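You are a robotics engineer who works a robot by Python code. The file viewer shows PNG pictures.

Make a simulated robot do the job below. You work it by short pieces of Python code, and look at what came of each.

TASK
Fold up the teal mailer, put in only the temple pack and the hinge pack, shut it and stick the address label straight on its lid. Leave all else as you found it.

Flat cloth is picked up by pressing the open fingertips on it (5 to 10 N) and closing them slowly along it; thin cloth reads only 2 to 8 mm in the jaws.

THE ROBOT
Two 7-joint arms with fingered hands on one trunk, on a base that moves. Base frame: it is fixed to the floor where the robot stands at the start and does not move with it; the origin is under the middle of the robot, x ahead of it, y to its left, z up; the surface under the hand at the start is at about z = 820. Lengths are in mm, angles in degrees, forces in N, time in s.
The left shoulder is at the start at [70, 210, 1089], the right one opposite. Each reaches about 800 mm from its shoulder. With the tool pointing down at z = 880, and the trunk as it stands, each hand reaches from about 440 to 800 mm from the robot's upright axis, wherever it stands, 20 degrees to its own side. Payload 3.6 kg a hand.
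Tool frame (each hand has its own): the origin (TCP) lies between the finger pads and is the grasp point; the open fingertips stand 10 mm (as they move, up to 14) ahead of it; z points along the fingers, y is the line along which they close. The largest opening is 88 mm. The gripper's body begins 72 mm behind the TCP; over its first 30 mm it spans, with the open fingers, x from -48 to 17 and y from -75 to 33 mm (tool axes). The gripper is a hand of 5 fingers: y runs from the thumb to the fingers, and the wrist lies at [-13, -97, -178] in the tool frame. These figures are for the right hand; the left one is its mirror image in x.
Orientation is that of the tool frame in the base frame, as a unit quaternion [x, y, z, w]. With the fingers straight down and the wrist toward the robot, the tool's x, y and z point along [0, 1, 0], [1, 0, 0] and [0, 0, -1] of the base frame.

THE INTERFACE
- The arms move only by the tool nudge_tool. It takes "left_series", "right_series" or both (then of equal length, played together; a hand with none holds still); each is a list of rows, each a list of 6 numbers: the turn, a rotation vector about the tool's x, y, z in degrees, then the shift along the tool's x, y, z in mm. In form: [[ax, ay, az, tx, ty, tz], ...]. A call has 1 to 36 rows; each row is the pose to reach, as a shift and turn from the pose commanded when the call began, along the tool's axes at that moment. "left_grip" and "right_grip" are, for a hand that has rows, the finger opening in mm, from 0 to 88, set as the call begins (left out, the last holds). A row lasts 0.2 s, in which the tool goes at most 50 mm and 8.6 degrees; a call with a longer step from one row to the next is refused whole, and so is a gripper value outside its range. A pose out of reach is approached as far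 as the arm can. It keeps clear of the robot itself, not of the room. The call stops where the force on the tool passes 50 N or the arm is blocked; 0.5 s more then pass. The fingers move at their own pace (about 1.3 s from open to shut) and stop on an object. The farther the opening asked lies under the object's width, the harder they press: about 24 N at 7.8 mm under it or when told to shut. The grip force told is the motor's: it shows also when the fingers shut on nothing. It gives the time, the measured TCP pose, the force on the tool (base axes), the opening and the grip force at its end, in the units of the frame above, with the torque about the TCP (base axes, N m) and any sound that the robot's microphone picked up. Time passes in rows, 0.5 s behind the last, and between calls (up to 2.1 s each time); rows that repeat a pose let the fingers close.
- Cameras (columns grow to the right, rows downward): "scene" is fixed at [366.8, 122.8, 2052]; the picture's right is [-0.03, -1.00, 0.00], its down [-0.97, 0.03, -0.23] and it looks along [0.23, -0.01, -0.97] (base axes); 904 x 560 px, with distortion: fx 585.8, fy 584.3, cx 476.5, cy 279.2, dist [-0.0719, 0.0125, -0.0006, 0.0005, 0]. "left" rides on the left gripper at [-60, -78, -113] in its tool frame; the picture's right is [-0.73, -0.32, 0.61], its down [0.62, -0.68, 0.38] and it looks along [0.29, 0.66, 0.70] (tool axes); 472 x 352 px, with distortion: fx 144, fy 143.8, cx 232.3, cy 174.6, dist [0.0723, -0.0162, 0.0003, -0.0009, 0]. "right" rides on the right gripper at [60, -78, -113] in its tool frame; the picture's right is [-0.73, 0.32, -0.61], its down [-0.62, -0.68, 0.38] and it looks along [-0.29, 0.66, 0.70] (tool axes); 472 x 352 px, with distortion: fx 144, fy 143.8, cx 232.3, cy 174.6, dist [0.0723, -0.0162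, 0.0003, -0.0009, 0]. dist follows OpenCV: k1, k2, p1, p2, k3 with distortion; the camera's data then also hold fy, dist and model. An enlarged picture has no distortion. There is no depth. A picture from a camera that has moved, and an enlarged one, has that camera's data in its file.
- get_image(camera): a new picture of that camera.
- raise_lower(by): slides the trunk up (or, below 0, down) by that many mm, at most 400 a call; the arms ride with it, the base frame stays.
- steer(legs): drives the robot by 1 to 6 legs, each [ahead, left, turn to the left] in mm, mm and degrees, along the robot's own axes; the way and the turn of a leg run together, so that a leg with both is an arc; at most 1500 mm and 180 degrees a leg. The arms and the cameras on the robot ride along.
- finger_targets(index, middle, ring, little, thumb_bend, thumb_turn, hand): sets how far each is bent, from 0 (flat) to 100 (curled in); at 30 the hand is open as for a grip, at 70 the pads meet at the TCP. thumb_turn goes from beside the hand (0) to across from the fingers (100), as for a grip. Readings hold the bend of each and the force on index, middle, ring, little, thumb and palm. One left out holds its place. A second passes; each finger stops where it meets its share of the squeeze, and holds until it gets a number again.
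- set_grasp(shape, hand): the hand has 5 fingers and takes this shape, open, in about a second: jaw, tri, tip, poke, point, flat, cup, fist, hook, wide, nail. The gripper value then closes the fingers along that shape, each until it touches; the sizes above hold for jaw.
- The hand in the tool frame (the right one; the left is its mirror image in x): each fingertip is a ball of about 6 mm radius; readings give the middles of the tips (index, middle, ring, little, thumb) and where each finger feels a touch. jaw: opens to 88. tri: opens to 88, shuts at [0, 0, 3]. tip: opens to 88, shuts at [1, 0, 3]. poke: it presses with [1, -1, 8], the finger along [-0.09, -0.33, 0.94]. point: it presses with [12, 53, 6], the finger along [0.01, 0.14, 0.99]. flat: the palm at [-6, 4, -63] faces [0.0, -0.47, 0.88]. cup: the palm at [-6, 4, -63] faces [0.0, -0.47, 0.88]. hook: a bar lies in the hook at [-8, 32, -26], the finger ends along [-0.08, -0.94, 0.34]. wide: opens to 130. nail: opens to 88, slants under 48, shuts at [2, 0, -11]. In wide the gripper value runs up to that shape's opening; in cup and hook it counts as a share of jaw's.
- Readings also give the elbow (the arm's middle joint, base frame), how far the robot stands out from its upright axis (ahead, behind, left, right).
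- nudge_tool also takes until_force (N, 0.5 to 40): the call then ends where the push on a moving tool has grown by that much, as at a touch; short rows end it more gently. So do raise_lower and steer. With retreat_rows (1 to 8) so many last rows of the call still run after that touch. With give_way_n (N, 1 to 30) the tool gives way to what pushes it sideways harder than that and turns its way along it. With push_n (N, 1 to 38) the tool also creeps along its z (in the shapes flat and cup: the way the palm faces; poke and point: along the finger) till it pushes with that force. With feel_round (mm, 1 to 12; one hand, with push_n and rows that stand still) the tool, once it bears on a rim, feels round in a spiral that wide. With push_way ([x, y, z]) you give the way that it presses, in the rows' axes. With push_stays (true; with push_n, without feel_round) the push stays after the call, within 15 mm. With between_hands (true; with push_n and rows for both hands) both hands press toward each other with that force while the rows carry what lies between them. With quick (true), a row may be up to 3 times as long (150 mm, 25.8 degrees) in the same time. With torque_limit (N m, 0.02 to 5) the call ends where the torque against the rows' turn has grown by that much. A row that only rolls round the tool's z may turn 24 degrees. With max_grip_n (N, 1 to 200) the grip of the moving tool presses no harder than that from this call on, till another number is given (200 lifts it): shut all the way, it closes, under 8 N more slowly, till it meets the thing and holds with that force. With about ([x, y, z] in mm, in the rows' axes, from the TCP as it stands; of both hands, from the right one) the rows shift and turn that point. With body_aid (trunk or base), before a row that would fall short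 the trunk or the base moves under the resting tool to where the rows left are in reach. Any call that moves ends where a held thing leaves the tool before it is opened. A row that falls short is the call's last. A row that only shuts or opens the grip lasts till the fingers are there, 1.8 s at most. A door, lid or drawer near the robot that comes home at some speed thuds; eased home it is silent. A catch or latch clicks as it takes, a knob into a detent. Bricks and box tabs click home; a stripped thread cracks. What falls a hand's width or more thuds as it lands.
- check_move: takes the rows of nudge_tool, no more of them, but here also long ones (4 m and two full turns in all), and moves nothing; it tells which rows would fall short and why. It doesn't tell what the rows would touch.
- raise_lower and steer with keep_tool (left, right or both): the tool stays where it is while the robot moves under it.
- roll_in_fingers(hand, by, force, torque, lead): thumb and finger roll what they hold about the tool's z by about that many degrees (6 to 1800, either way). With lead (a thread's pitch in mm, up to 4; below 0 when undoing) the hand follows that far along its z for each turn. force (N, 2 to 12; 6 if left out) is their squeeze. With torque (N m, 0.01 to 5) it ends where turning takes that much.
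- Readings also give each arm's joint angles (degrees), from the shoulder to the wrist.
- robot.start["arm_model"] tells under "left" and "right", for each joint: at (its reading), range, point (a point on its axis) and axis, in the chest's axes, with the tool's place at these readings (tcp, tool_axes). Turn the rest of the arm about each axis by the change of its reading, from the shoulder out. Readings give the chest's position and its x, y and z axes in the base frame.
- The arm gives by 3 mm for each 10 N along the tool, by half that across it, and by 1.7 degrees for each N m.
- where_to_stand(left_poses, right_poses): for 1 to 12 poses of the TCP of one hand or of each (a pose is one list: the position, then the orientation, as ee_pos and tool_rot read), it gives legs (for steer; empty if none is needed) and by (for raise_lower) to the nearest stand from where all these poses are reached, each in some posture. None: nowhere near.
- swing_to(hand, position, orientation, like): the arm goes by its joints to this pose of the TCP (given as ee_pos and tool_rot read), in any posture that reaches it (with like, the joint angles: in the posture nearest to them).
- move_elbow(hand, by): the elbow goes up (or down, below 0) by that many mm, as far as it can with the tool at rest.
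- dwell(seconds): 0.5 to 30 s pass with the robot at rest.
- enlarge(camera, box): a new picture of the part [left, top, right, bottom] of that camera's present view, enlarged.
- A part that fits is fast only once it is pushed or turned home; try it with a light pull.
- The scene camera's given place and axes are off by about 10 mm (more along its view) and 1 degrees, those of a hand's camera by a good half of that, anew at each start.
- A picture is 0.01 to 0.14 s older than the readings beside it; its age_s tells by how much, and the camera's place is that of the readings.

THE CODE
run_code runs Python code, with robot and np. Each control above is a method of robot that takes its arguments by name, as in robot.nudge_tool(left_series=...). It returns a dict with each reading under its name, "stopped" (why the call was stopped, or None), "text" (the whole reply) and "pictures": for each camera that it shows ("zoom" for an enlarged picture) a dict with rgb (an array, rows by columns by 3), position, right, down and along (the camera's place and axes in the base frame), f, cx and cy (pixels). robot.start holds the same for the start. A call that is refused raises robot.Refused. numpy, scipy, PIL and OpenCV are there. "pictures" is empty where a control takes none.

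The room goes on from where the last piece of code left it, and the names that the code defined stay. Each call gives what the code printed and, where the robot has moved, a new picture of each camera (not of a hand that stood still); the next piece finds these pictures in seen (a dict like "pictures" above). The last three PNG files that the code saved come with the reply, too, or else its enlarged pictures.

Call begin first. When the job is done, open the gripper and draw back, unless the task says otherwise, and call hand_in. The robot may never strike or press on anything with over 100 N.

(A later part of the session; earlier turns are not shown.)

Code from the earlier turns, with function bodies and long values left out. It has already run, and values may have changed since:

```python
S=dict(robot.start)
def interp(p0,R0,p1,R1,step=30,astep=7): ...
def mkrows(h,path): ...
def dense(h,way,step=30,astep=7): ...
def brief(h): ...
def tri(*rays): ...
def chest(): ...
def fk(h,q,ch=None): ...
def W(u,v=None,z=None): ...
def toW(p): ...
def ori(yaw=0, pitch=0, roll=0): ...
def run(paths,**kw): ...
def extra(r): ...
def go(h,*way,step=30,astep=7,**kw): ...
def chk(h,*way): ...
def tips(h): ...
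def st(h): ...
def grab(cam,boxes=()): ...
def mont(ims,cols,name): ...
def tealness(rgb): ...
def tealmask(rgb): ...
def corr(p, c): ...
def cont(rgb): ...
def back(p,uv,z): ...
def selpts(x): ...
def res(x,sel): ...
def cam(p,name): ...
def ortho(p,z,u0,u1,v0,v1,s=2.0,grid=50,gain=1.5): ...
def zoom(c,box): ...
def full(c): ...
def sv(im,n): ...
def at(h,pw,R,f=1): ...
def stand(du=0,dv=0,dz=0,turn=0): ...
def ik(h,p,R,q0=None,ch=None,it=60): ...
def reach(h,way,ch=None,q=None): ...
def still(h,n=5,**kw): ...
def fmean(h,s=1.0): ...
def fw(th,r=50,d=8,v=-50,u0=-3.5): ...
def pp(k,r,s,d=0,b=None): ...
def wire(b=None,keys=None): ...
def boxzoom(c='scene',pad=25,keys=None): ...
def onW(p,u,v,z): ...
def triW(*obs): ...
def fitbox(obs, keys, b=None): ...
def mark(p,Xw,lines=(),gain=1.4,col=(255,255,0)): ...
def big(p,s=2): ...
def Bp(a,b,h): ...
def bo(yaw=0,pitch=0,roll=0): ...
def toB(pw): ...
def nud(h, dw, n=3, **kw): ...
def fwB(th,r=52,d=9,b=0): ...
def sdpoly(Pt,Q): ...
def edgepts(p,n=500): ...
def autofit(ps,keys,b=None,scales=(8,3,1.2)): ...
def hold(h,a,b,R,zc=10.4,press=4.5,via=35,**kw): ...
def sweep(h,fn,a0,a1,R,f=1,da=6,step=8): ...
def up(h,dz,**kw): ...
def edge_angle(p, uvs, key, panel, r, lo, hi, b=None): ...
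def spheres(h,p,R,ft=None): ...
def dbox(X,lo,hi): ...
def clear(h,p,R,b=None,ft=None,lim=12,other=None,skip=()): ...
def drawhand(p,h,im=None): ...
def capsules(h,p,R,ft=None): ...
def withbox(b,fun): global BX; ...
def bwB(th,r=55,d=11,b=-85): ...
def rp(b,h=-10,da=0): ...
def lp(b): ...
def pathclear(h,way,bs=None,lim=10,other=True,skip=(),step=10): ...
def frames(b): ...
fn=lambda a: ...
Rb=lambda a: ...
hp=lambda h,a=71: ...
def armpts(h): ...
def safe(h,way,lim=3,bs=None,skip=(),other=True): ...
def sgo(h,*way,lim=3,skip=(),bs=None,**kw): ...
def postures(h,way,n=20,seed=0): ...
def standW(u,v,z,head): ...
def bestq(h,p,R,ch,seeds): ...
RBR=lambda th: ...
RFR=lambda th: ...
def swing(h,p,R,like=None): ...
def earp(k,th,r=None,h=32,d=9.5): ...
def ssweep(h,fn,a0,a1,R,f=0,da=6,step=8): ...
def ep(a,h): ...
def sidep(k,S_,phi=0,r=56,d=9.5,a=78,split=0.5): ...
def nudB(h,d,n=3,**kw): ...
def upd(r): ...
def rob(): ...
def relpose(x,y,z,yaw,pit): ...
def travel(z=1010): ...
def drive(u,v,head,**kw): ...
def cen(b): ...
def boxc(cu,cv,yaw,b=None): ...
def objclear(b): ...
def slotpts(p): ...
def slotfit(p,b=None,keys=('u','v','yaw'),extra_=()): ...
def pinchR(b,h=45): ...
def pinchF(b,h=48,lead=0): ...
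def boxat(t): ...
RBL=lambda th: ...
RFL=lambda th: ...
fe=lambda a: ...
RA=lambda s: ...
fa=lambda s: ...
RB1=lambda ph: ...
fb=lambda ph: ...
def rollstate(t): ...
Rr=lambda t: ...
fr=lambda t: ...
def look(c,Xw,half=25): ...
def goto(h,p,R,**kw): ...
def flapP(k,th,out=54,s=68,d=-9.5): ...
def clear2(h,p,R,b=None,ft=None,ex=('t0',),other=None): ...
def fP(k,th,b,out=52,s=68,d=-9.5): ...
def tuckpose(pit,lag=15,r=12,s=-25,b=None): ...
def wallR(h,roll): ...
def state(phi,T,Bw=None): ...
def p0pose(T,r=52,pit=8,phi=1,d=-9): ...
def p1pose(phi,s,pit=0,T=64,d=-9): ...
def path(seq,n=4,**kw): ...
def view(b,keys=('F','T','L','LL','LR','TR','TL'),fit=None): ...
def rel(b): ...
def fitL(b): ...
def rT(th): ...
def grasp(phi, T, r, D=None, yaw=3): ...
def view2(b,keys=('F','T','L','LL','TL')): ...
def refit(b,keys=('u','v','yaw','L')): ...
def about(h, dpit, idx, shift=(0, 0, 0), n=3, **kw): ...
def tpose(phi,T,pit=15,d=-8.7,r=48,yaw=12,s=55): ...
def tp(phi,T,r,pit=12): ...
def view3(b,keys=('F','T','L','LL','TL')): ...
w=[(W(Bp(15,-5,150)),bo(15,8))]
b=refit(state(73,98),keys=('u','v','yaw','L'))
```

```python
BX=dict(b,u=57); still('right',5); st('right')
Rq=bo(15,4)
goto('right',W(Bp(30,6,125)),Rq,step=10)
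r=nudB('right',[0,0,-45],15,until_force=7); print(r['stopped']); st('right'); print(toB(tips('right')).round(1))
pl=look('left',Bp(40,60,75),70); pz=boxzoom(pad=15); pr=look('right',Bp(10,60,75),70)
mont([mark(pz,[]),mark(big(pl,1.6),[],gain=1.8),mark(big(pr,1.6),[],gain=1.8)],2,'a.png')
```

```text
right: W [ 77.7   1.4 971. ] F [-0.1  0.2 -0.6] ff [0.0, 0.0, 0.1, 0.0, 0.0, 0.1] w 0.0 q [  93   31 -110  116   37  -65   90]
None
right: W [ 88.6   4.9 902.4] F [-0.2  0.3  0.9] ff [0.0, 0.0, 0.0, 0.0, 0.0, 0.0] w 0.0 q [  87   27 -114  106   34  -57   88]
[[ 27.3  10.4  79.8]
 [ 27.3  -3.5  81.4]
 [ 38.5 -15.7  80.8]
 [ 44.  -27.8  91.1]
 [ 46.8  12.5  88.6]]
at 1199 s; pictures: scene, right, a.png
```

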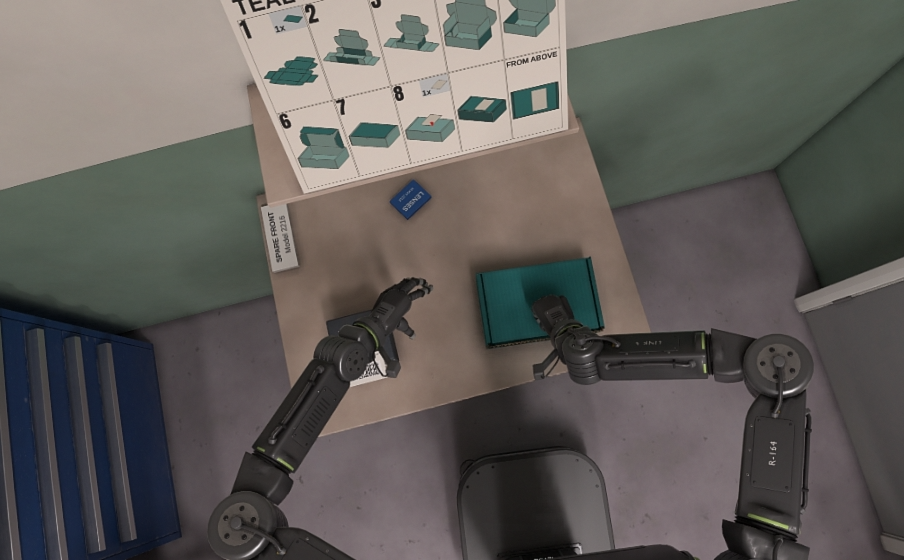

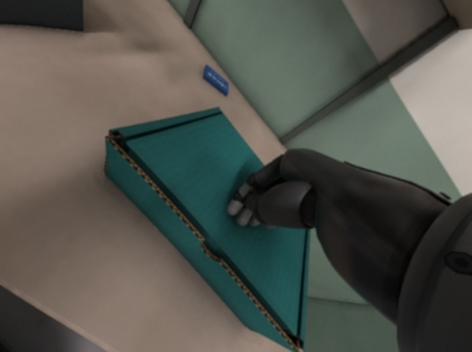

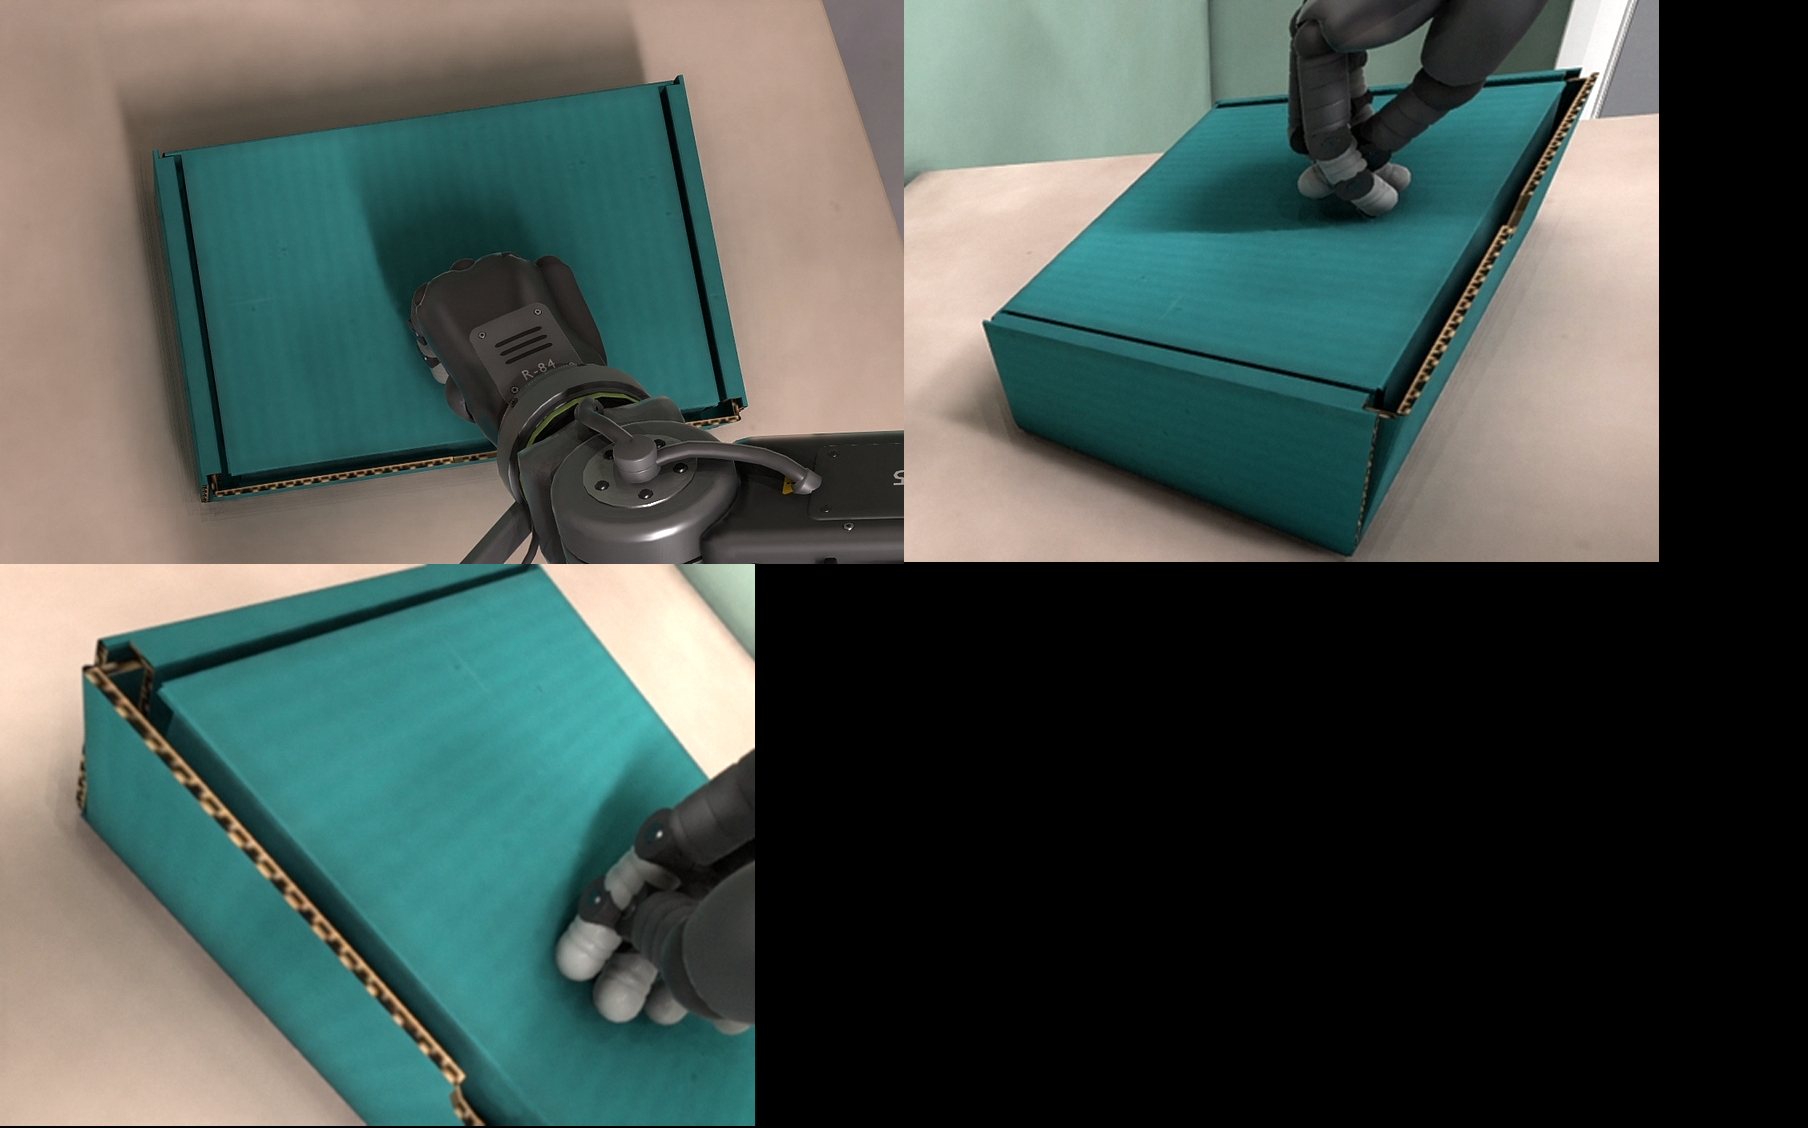

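```python
r=nudB('right',[0,0,-8],6,until_force=5); print(r['stopped']); st('right'); print(toB(tips('right')).round(1))
upd(robot.dwell(seconds=1.5))
nudB('right',[0,0,30],5)
go('right',(W(Bp(0,-200,170)),bo(25,8)),right_grip=60,step=25); upd(robot.dwell(seconds=3)); st('right')
pl=look('left',Bp(60,40,60),80); pz=boxzoom(pad=15); pr=look('right',Bp(50,-40,60),90)
mont([mark(pz,[]),mark(big(pl,1.6),[],gain=1.8),mark(big(pr,1.6),[],gain=1.8)],2,'a.png')
```

```text
stopped in row 6 (right hand): the force on the tool changed by as much as was asked; the commanded pose now lies on the row's line, as far along as the tool got
right: W [ 90.2   4.4 899.3] F [ 0.1 -0.   0. ] ff [0.1, 0.0, 0.4, 0.1, 0.1, 0.0] w 0.0 q [  86   27 -113  106   33  -57   88]
[[ 29.6  11.1  77.1]
 [ 29.   -3.8  78.3]
 [ 40.1 -16.   77.7]
 [ 45.7 -28.   88. ]
 [ 48.5  12.2  85.5]]
right: W [  35.4 -198.4  993.2] F [-0.6  0.1  0.1] ff [0.0, 0.0, 0.0, 0.0, 0.0, 0.0] w 58.2 q [ 108   70 -123  122   56  -34   44]
at 1209 s; pictures: scene, right, a.png
```

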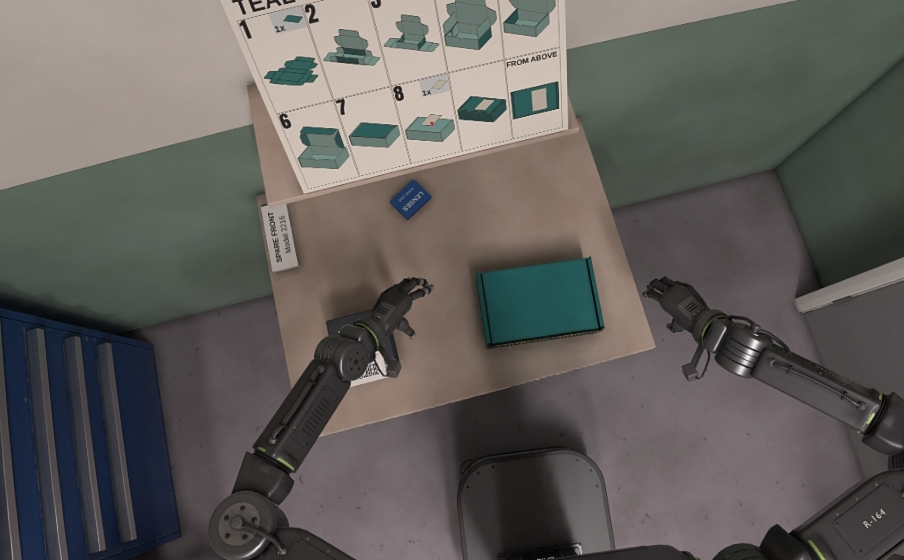

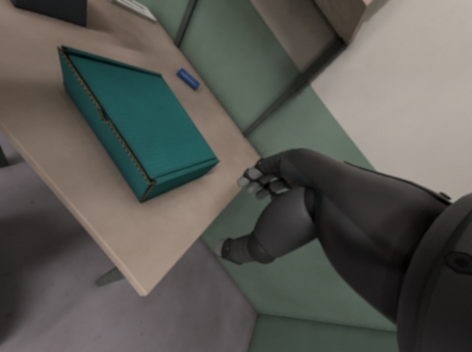

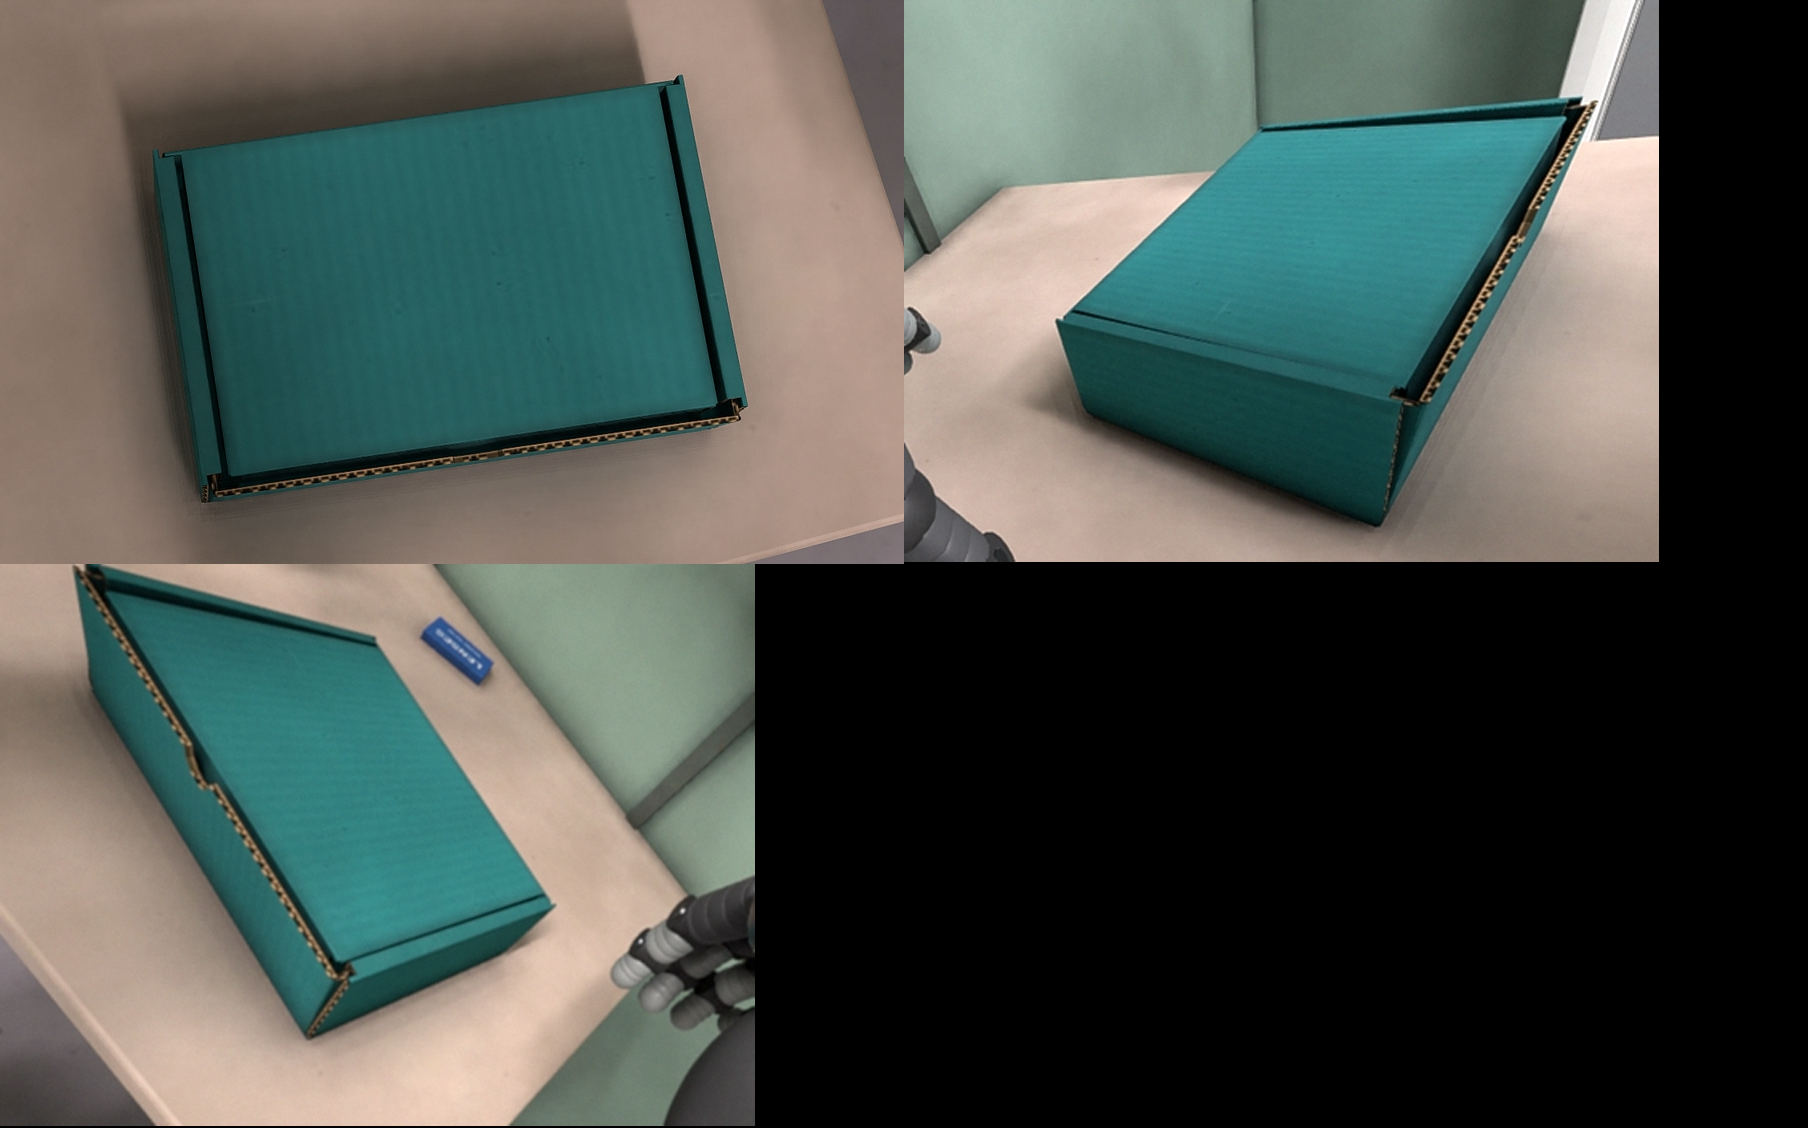

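```python
BX=dict(BX,B=91,L=90.5,T=88,F=85.5,u=57.5,v=2.6,yaw=-6.8)
upd(robot.set_grasp(shape='jaw',hand='right'))
sgo('left',(W(110,260,1010),ori(-25,15,-10)),step=20)
drive(-590,70,0); st('left'); st('right')
ps=look('scene',[112,368,898],40); pl=look('left',[112,368,898],80); pr=look('right',[112,368,898],22)
mont([mark(ps,[],gain=1.0),mark(big(pl,1.6),[],gain=1.3),mark(big(pr,1.6),[],gain=1.3)],2,'a.png')
```

```text
(array([-598.4,   69.3,    0. ]), 0.3000000000000007) [-598.1   65.7 1221.6]
left: W [ -88.7  302.8 1010.1] F [ 0.4  0.6 -0.4] ff [0.1, 0.1, 0.1, 0.0, 0.1, 0.1] w 84.9 q [ 86  76 -99 122  53 -32  50]
right: W [-100.8 -162.3  994.3] F [0.4 0.5 0.5] ff [0.0, 0.0, 0.0, 0.0, 0.0, 0.1] w 82.2 q [ 108   70 -123  122   56  -34   44]
at 1214 s; pictures: scene, right, left, a.png
```

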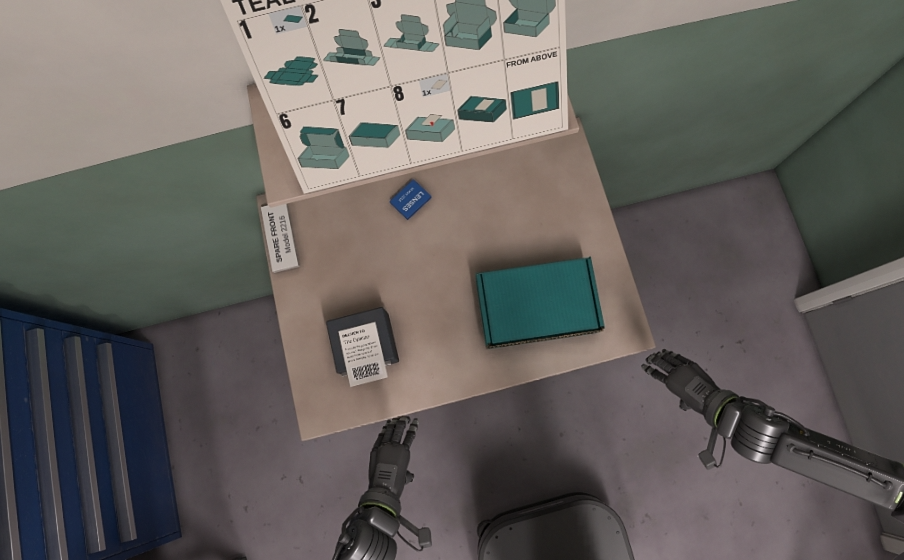

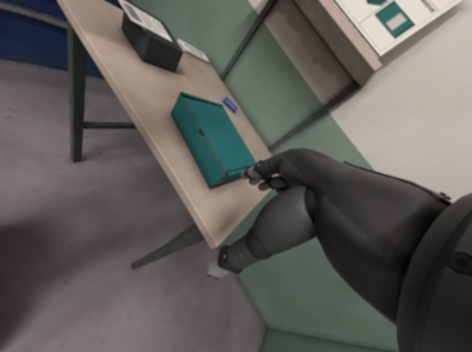

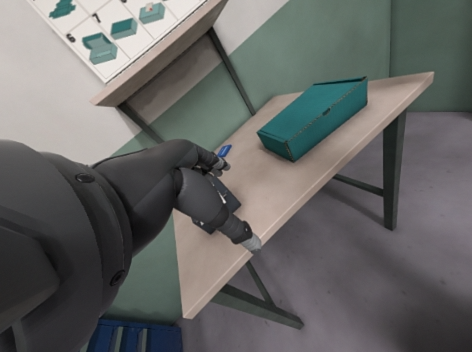

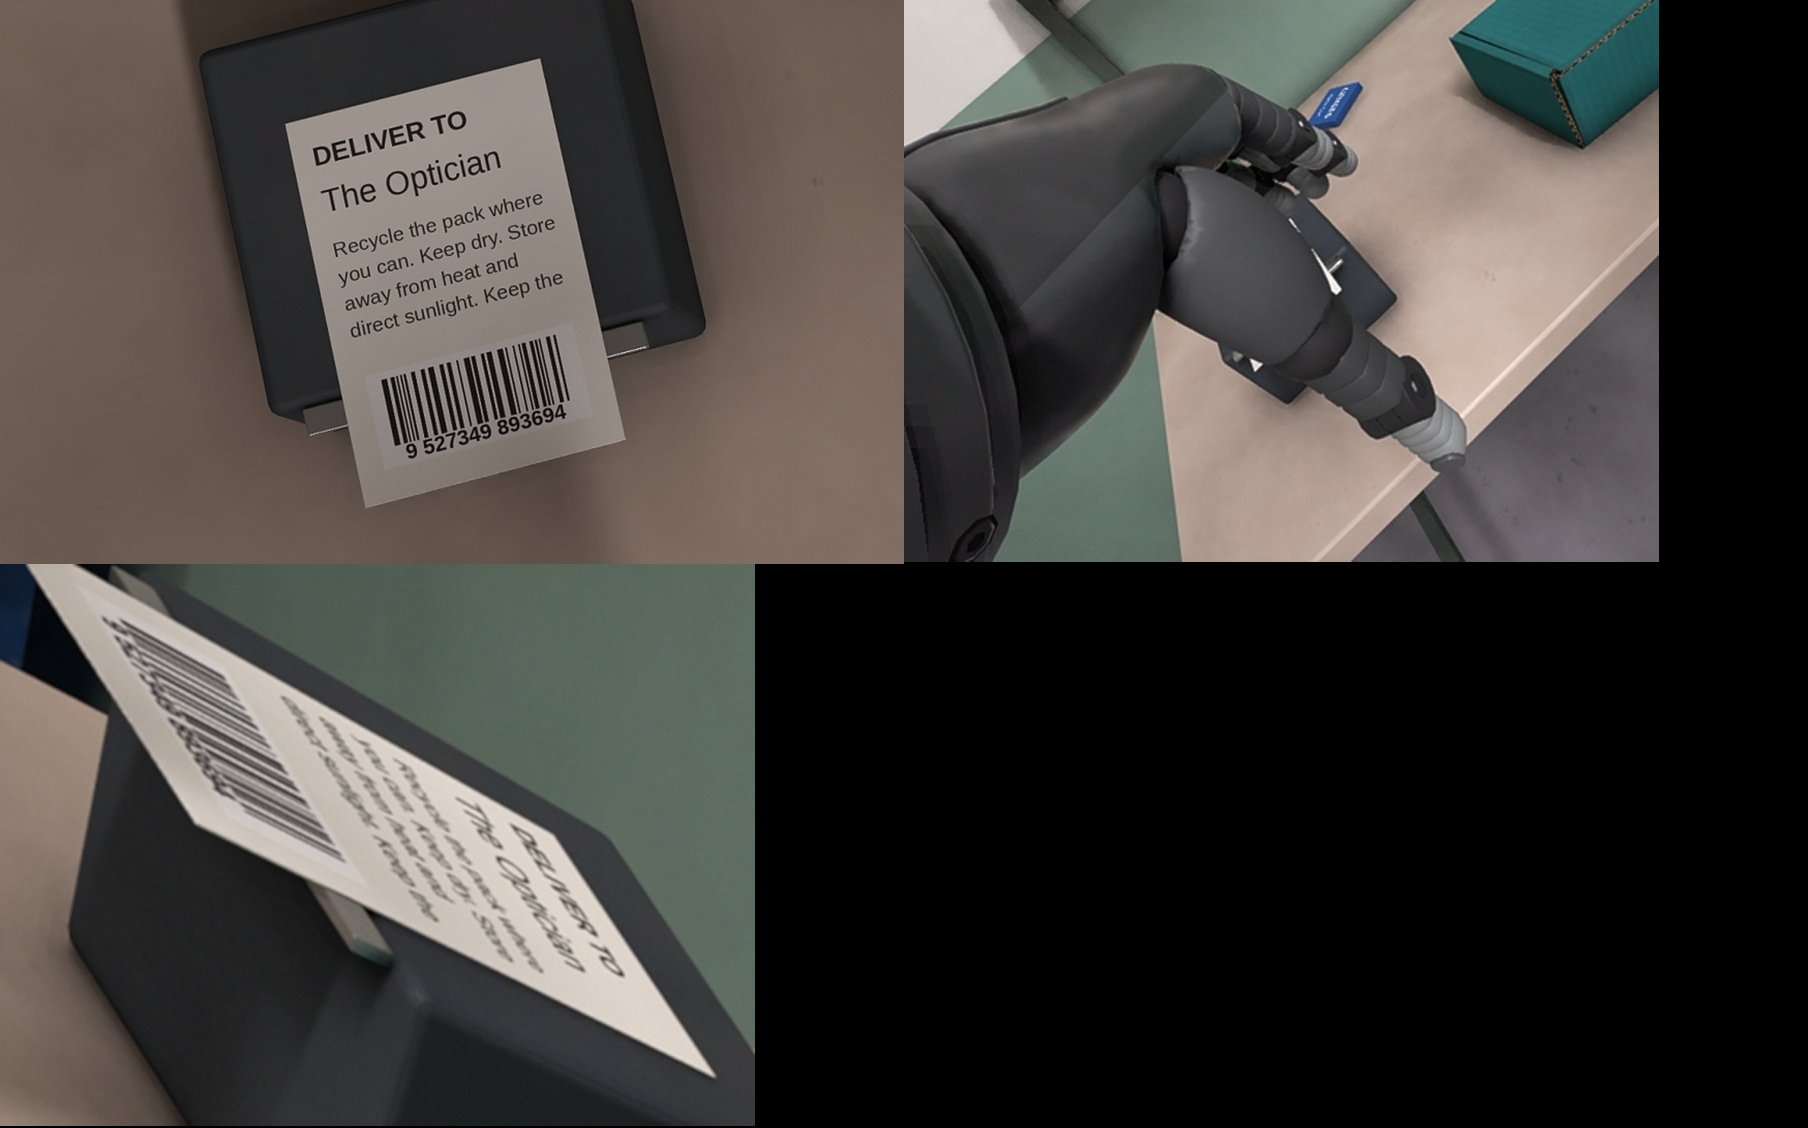

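```python
pb=big(pr,1.6)
for a_,b_ in (((625,439),(196,260)),((541,59),(716,514)),((286,124),(554,269)),((648,346),(353,384))):
    print(triW((ps,*a_),(pb,*b_)))
for z in (896,899): print([onW(ps,*q,z).round(1) for q in ((286,124),(541,59),(625,439),(366,507))])
for pit in (70,80,90):
    w=(W(66,369,898),ori(-0.5,pit)); print(pit,clear('left',*w,lim=20,skip=('label',)))
wpick=(W(66,369,898),ori(-0.5,80)); wplace=(W(Bp(28,-20,100)),bo(0,76))
for s_ in ((-598,69,1220,0),(-598,69,1120,0),(-620,20,1120,0),(-650,0,1100,0)):
    ch=standW(*s_); print(s_)
    for w in (wpick,wplace):
        q,e,a,m,pts=ik('left',*w,[40,20,-60,90,-40,-50,90],ch,80); print('   ',round(e),q.round(),m.min().round(),toW(pts[3]).round())
```

```text
(array([ 57.5, 331. , 895.8]), [0.7, 0.7])
(array([171.8, 329.8, 896.7]), [0.8, 0.8])
(array([172.3, 406.5, 897. ]), [0.8, 0.8])
(array([ 82.1, 318.9, 893.2]), [0.6, 0.6])
[array([171.8, 407.1, 896. ]), array([171.3, 330.4, 896. ]), array([ 56.9, 331.3, 896. ]), array([ 57.2, 407.6, 896. ])]
[array([171.2, 406.5, 899. ]), array([170.7, 330. , 899. ]), array([ 56.6, 330.9, 899. ]), array([ 56.9, 407.1, 899. ])]
70 []
80 [(19, 'disp', 'tht')]
90 [(10, 'disp', 'tht'), (10, 'table', 'cuff')]
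(-598, 69, 1220, 0)
    0 [  38.   33.  -70.   48. -101.  -64.  166.] 6.0 [-354.  422. 1013.]
    23 [ 50. -23. -80.   2. -94. -63. 157.] 0.0 [-318.  133. 1052.]
(-598, 69, 1120, 0)
    0 [ 35.  45. -57.  76. -94. -51. 149.] 23.0 [-382.  478.  938.]
    0 [ 47.  -4. -66.  56. -84. -53. 117.] 19.0 [-300.  232.  922.]
(-620, 20, 1120, 0)
    0 [ 44.  46. -67.  64. -95. -53. 161.] 11.0 [-384.  433.  961.]
    0 [ 47.   2. -64.  58. -85. -50. 121.] 25.0 [-317.  215.  922.]
(-650, 0, 1100, 0)
    0 [ 52.  44. -74.  55. -95. -52. 168.] 4.0 [-389.  404.  960.]
    0 [ 52.   3. -64.  53. -83. -47. 124.] 26.0 [-332.  199.  922.]
at 1214 s; pictures: none, as the robot has not moved
```

```python
upd(robot.set_grasp(shape='tri',hand='left'))
sgo('left',(W(-60,330,1080),ori(-25,25,-5)),step=20); sgo('right',(W(-80,-190,1080),ori(20,15)),step=20)
upd(robot.raise_lower(by=-95)); print(toW(S['chest position']))
w=[(W(-20,350,960),ori(-25,50)),(W(-5,369,940),ori(-12,70)),(W(0,369,915),ori(-0.5,80))]
print(pathclear('left',w,lim=20),chk('left',*w,wpick))
sgo('left',*w,step=15,astep=5,left_grip=36); st('left'); print(S['left_fingertips'],toW(S['left_elbow']))
```

```text
[-595.2   66.4 1127.2]
{} every row is in reach
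left: W [  1.9 368.9 914.2] F [ 0.6 -0.6  0.7] ff [0.0, 0.0, 0.0, 0.0, 0.0, 0.1] w 36.0 q [  6   2  17  94 -42  24  48]
[[-7.4, 24.0, 2.5], [7.8, 24.1, 2.8], [20.5, -6.1, -46.9], [31.3, -6.8, -51.6], [0.1, -24.3, 1.8]] [-470.8  296.5  825.1]
at 1226 s; pictures: scene, right, left
```

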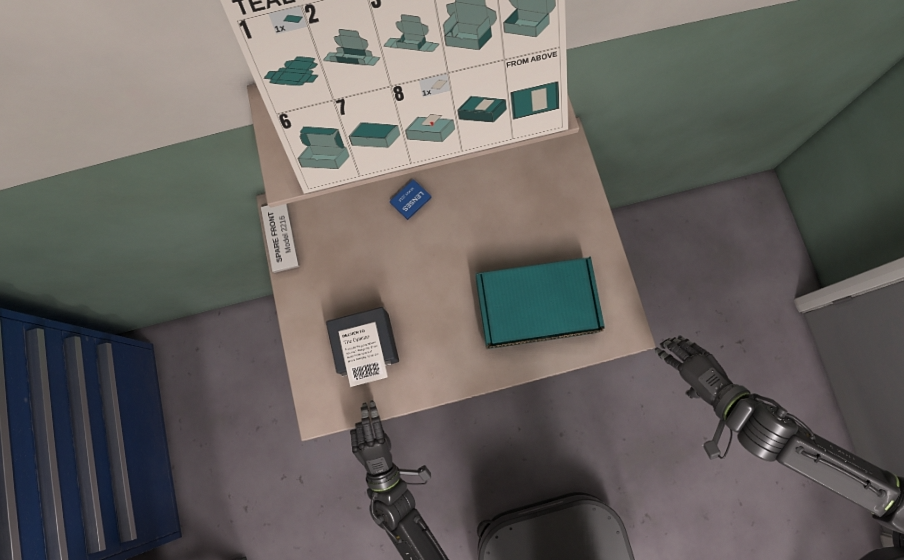

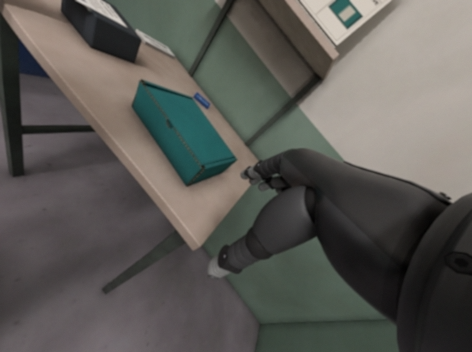

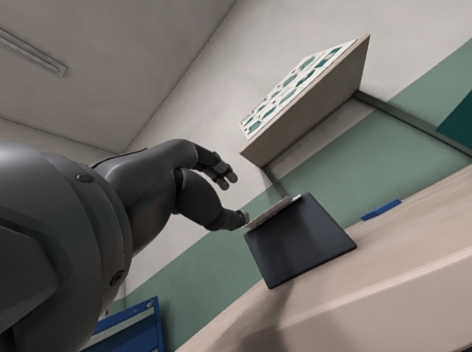

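```python
sgo('right',(W(0,30,1010),ori(55,20)),step=25)
LAB=np.array([[171.8,407,896.3],[171.4,330.2,896.3],[57,331.2,896.3],[57.2,407.6,896.3]])
Rk=ori(-0.4,84); TC=[0,0,2.5]
w=[at('left',[30,369.3,896.5],Rk,TC),at('left',[68,369.3,896.5],Rk,TC)]
print(pathclear('left',w,lim=20,skip=('label',)),chk('left',*w))
sgo('left',w[0],skip=('label',),step=10); goto('left',*w[0]); go('left',w[1],step=6); st('left'); print(tips('left').round(1))
pl=look('left',[68,369,896],45); pr=look('right',[70,369,896],22); ps=look('scene',[90,369,896],35)
L_=[np.vstack([LAB,LAB[:1]])]; T_=tips('left')[[0,1,4]]
mont([mark(ps,T_,L_,gain=1.0),mark(big(pl,1.6),T_,L_),mark(big(pr,1.6),T_,L_)],2,'a.png')
```

```text
{'disp': (13, 'tht', '8/8')} every row is in reach
left: W [ 64.6 369.7 899.2] F [-0.7 -0.1 -0.3] ff [0.0, 0.0, 0.0, 0.1, 0.0, 0.0] w 36.0 q [ 20  -2  23  72 -40  37  37]
[[ 69.5 362.3 922.8]
 [ 69.8 377.5 922.9]
 [ 17.3 390.2 897.9]
 [ 12.6 401.  897.7]
 [ 64.  369.9 874.8]]
at 1233 s; pictures: scene, right, left, a.png
```

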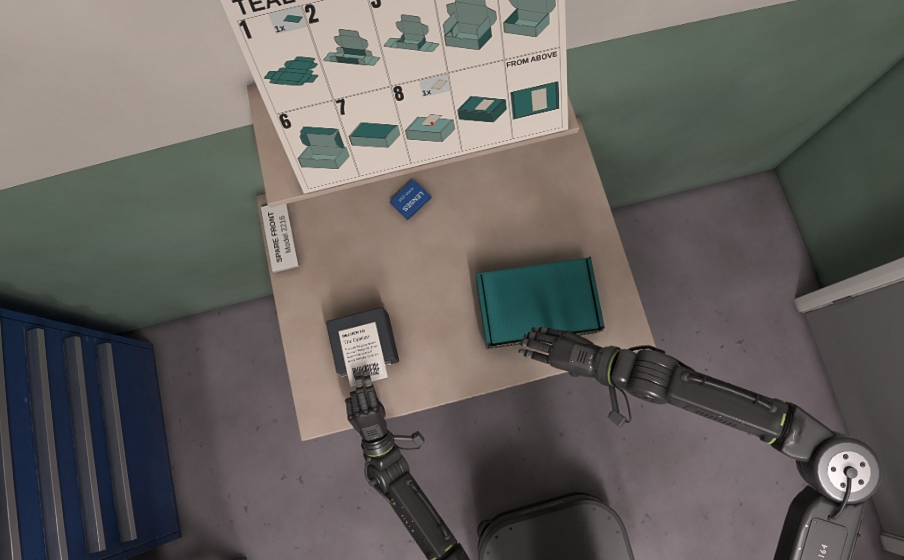

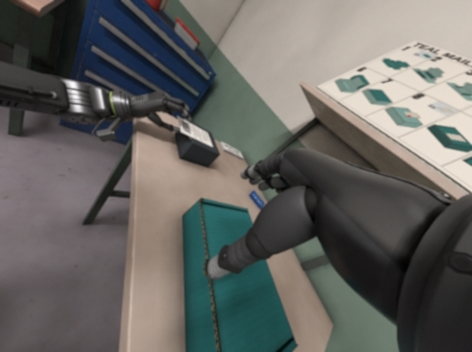

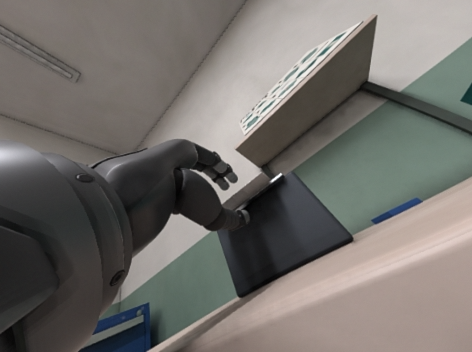

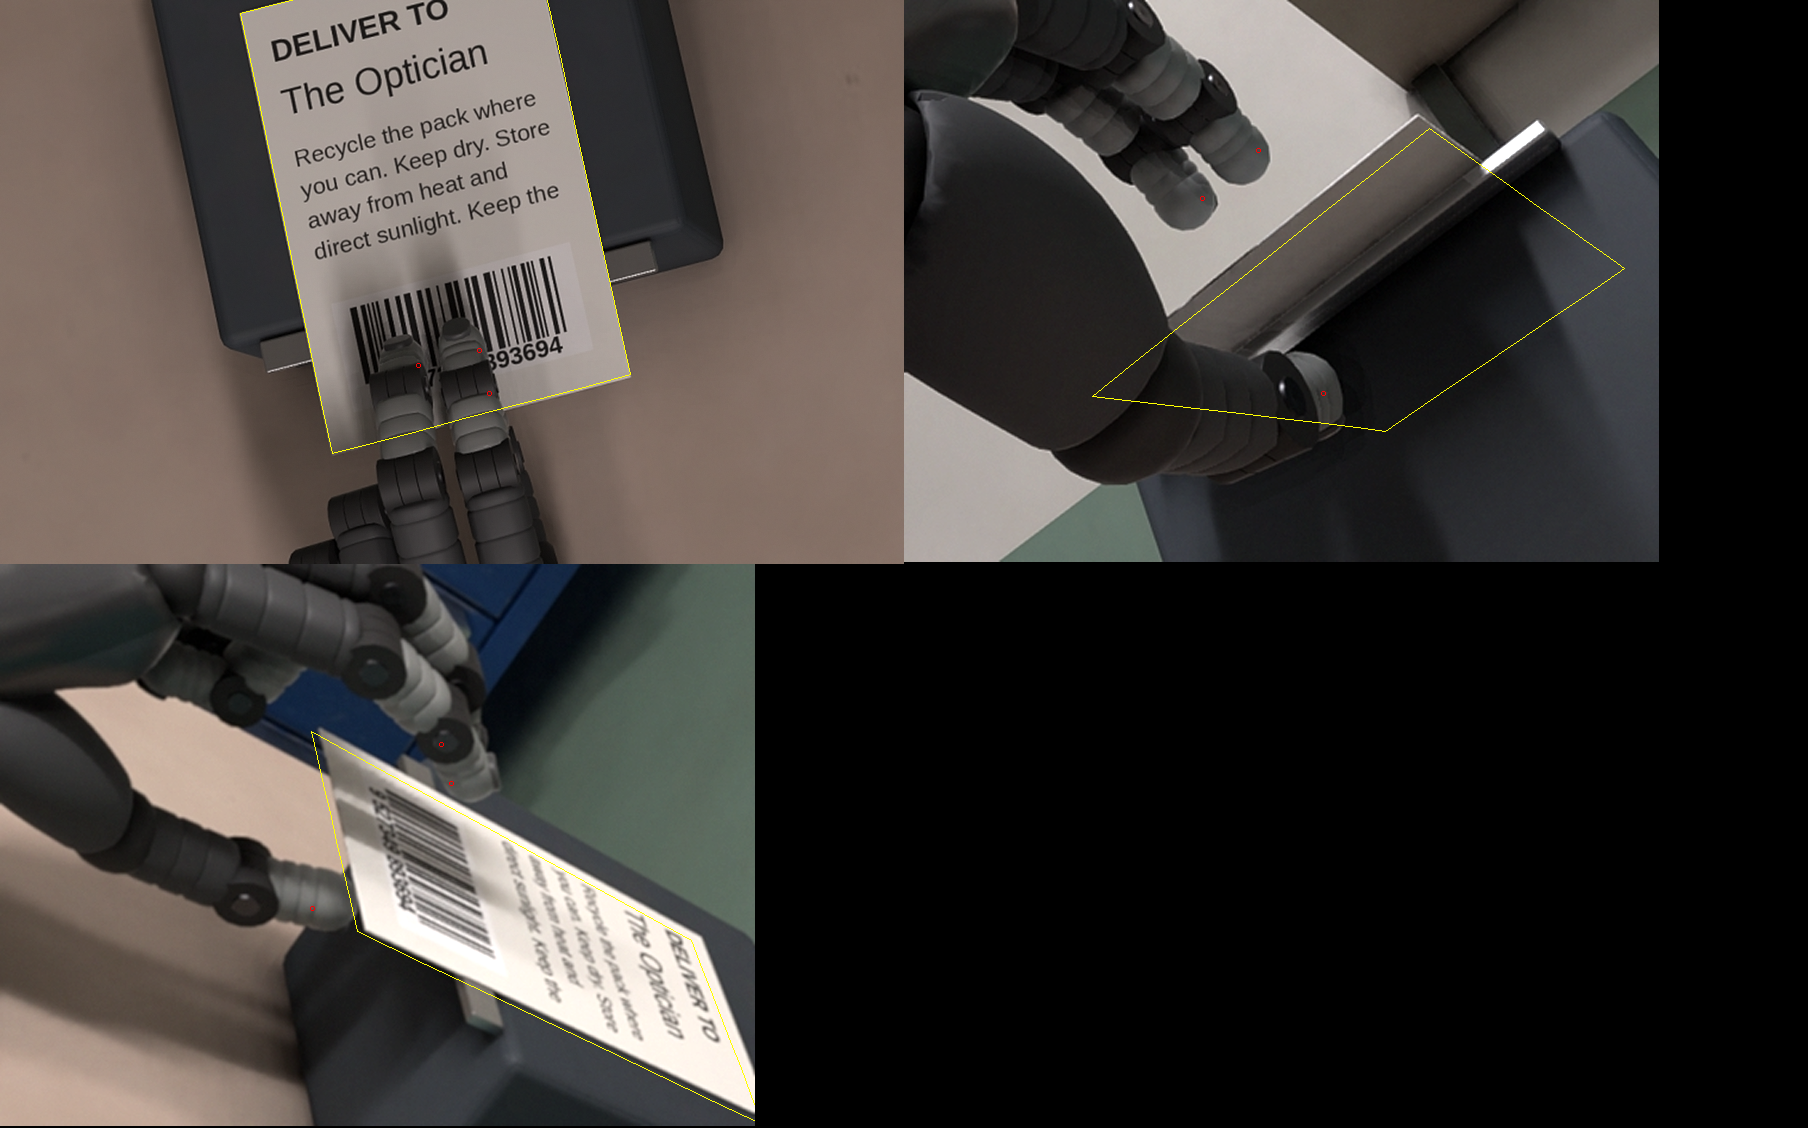

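```python
still('left',4,left_grip=12); st('left')
still('left',10,left_grip=0,max_grip_n=6); st('left'); print(S['left_fingertips'],tips('left').round(1))
def viewL(c=None):
    c=tips('left')[4]+[45,0,8] if c is None else c
    pl=look('left',tips('left')[4]+[20,0,5],60); pr=look('right',c,28); ps=look('scene',c,42)
    mont([mark(ps,[],L_,gain=1.0),mark(big(pl,1.6),[],[]),mark(big(pr,1.6),[],L_,gain=1.2)],2,'a.png'); return ps,big(pl,1.6),big(pr,1.6)
_=viewL()
```

```text
left: W [ 64.7 369.6 899.1] F [ 0.5 -0.1 -1. ] ff [0.0, 0.0, 0.0, 0.0, 0.1, 0.0] w 11.7 q [ 20  -2  23  72 -40  37  37]
left: W [ 64.7 369.5 899.2] F [-0.4 -0.5  0.3] ff [2.7, 2.9, 0.1, 0.0, 5.5, 0.0] w 0.2 q [ 20  -2  23  72 -40  37  37]
[[-7.2, 5.8, 4.1], [7.9, 5.2, 4.1], [20.6, -4.2, -55.1], [31.1, -5.4, -58.7], [0.1, -4.6, 2.1]] [[ 69.4 362.3 904.5]
 [ 69.3 377.4 904. ]
 [  9.4 390.  900.6]
 [  5.7 400.5 899.8]
 [ 66.3 369.6 894.4]]
at 1237 s; pictures: scene, left, a.png
```

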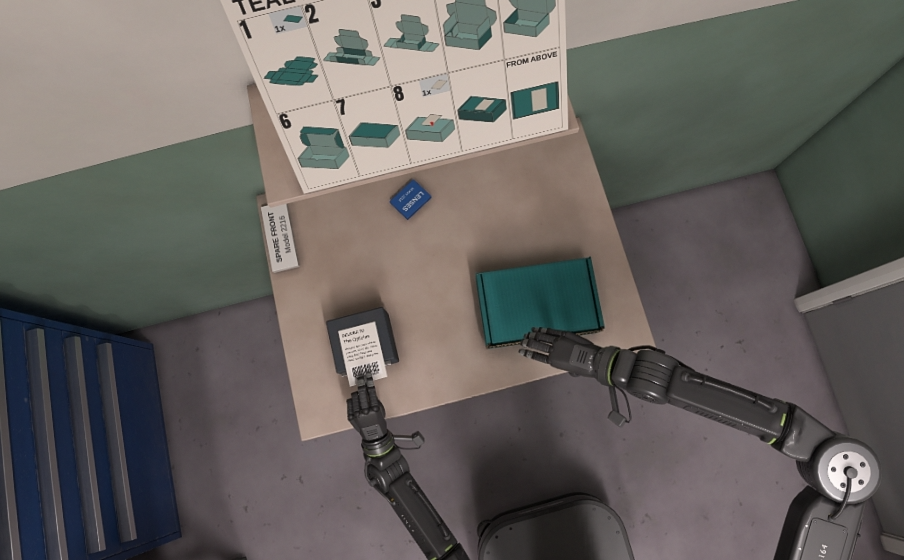

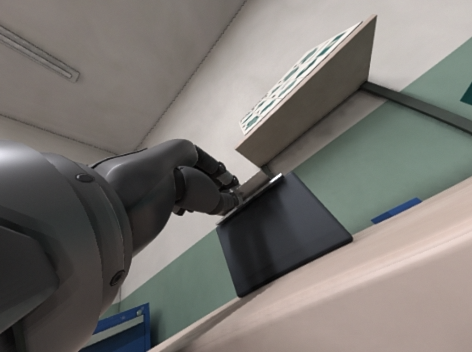

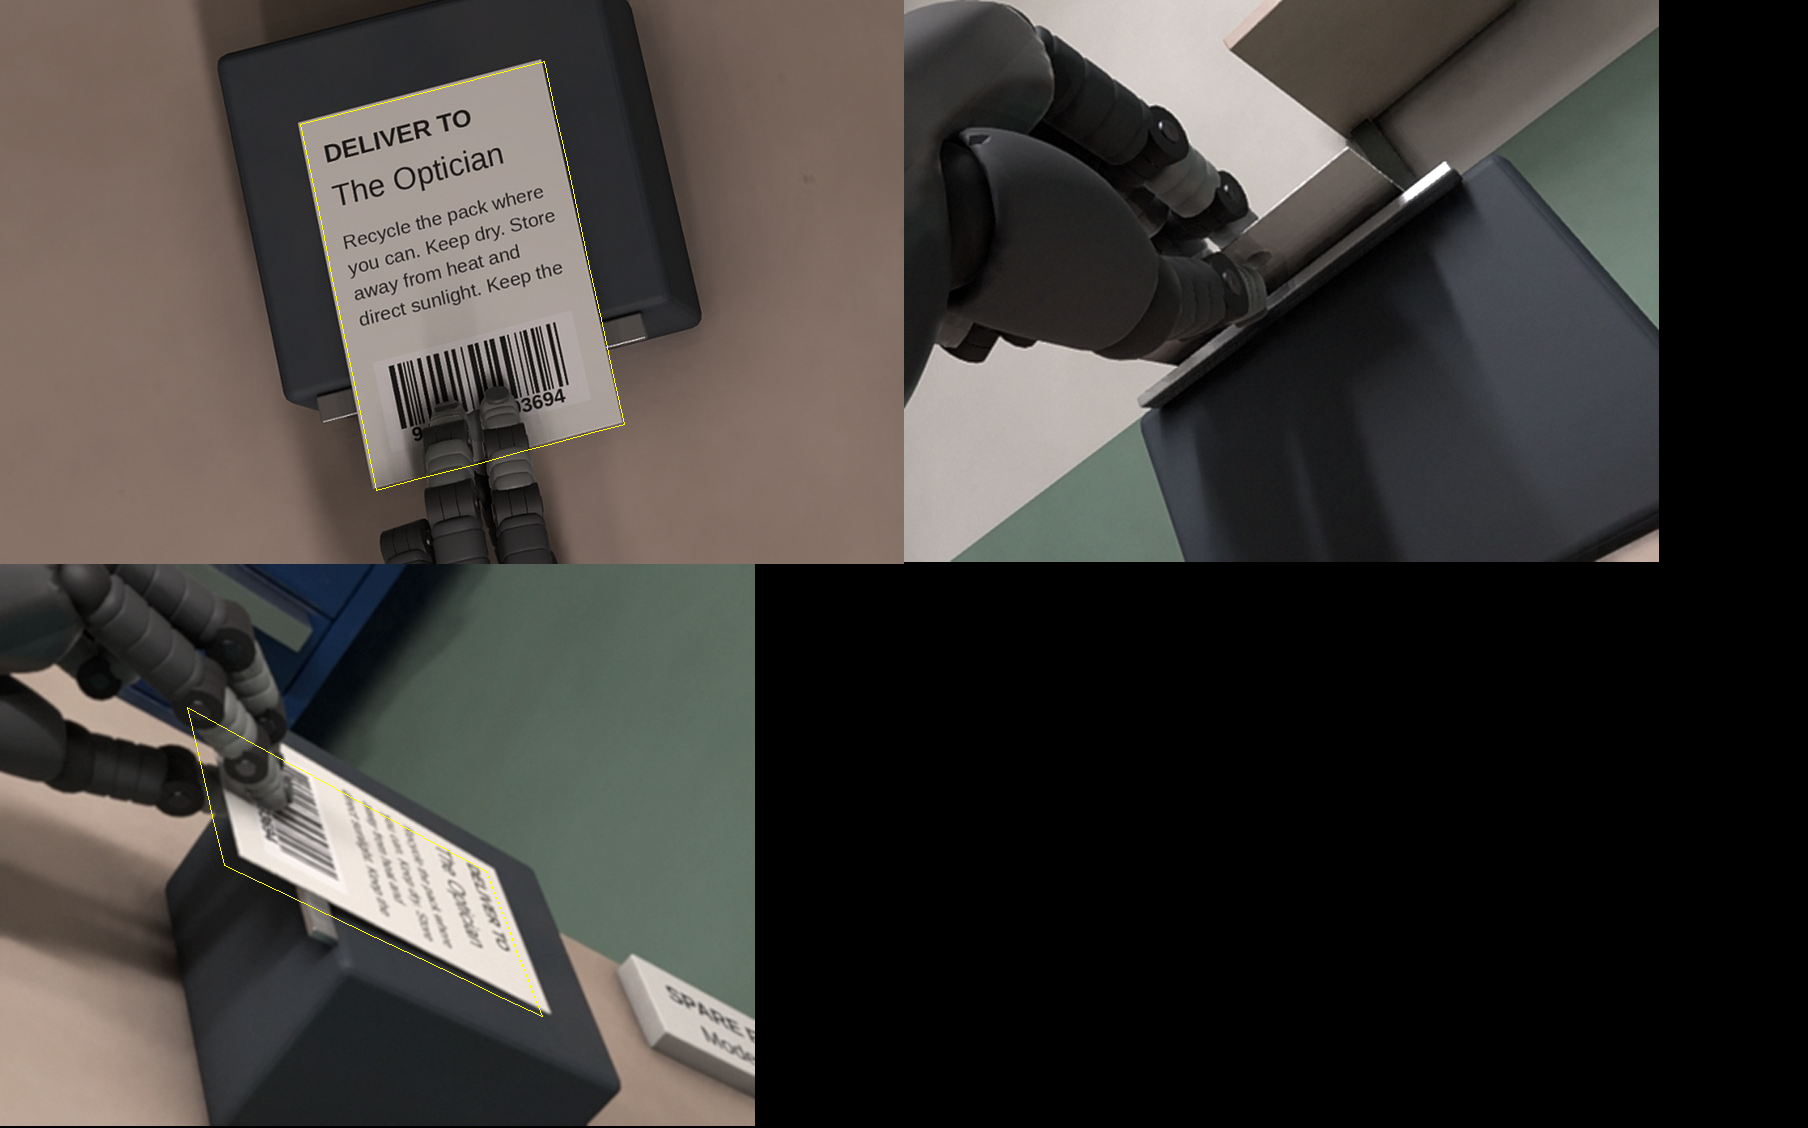

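```python
r=nud('left',[-6,0,16],8,until_force=4); print(r['stopped']); st('left')
_=viewL()
```

```text
None
left: W [ 58.4 370.3 913.7] F [-0.5  0.  -1.1] ff [2.6, 2.9, 0.1, 0.1, 5.7, 0.1] w 0.2 q [ 18  -1  22  77 -41  34  40]
at 1239 s; pictures: scene, left, a.png
```

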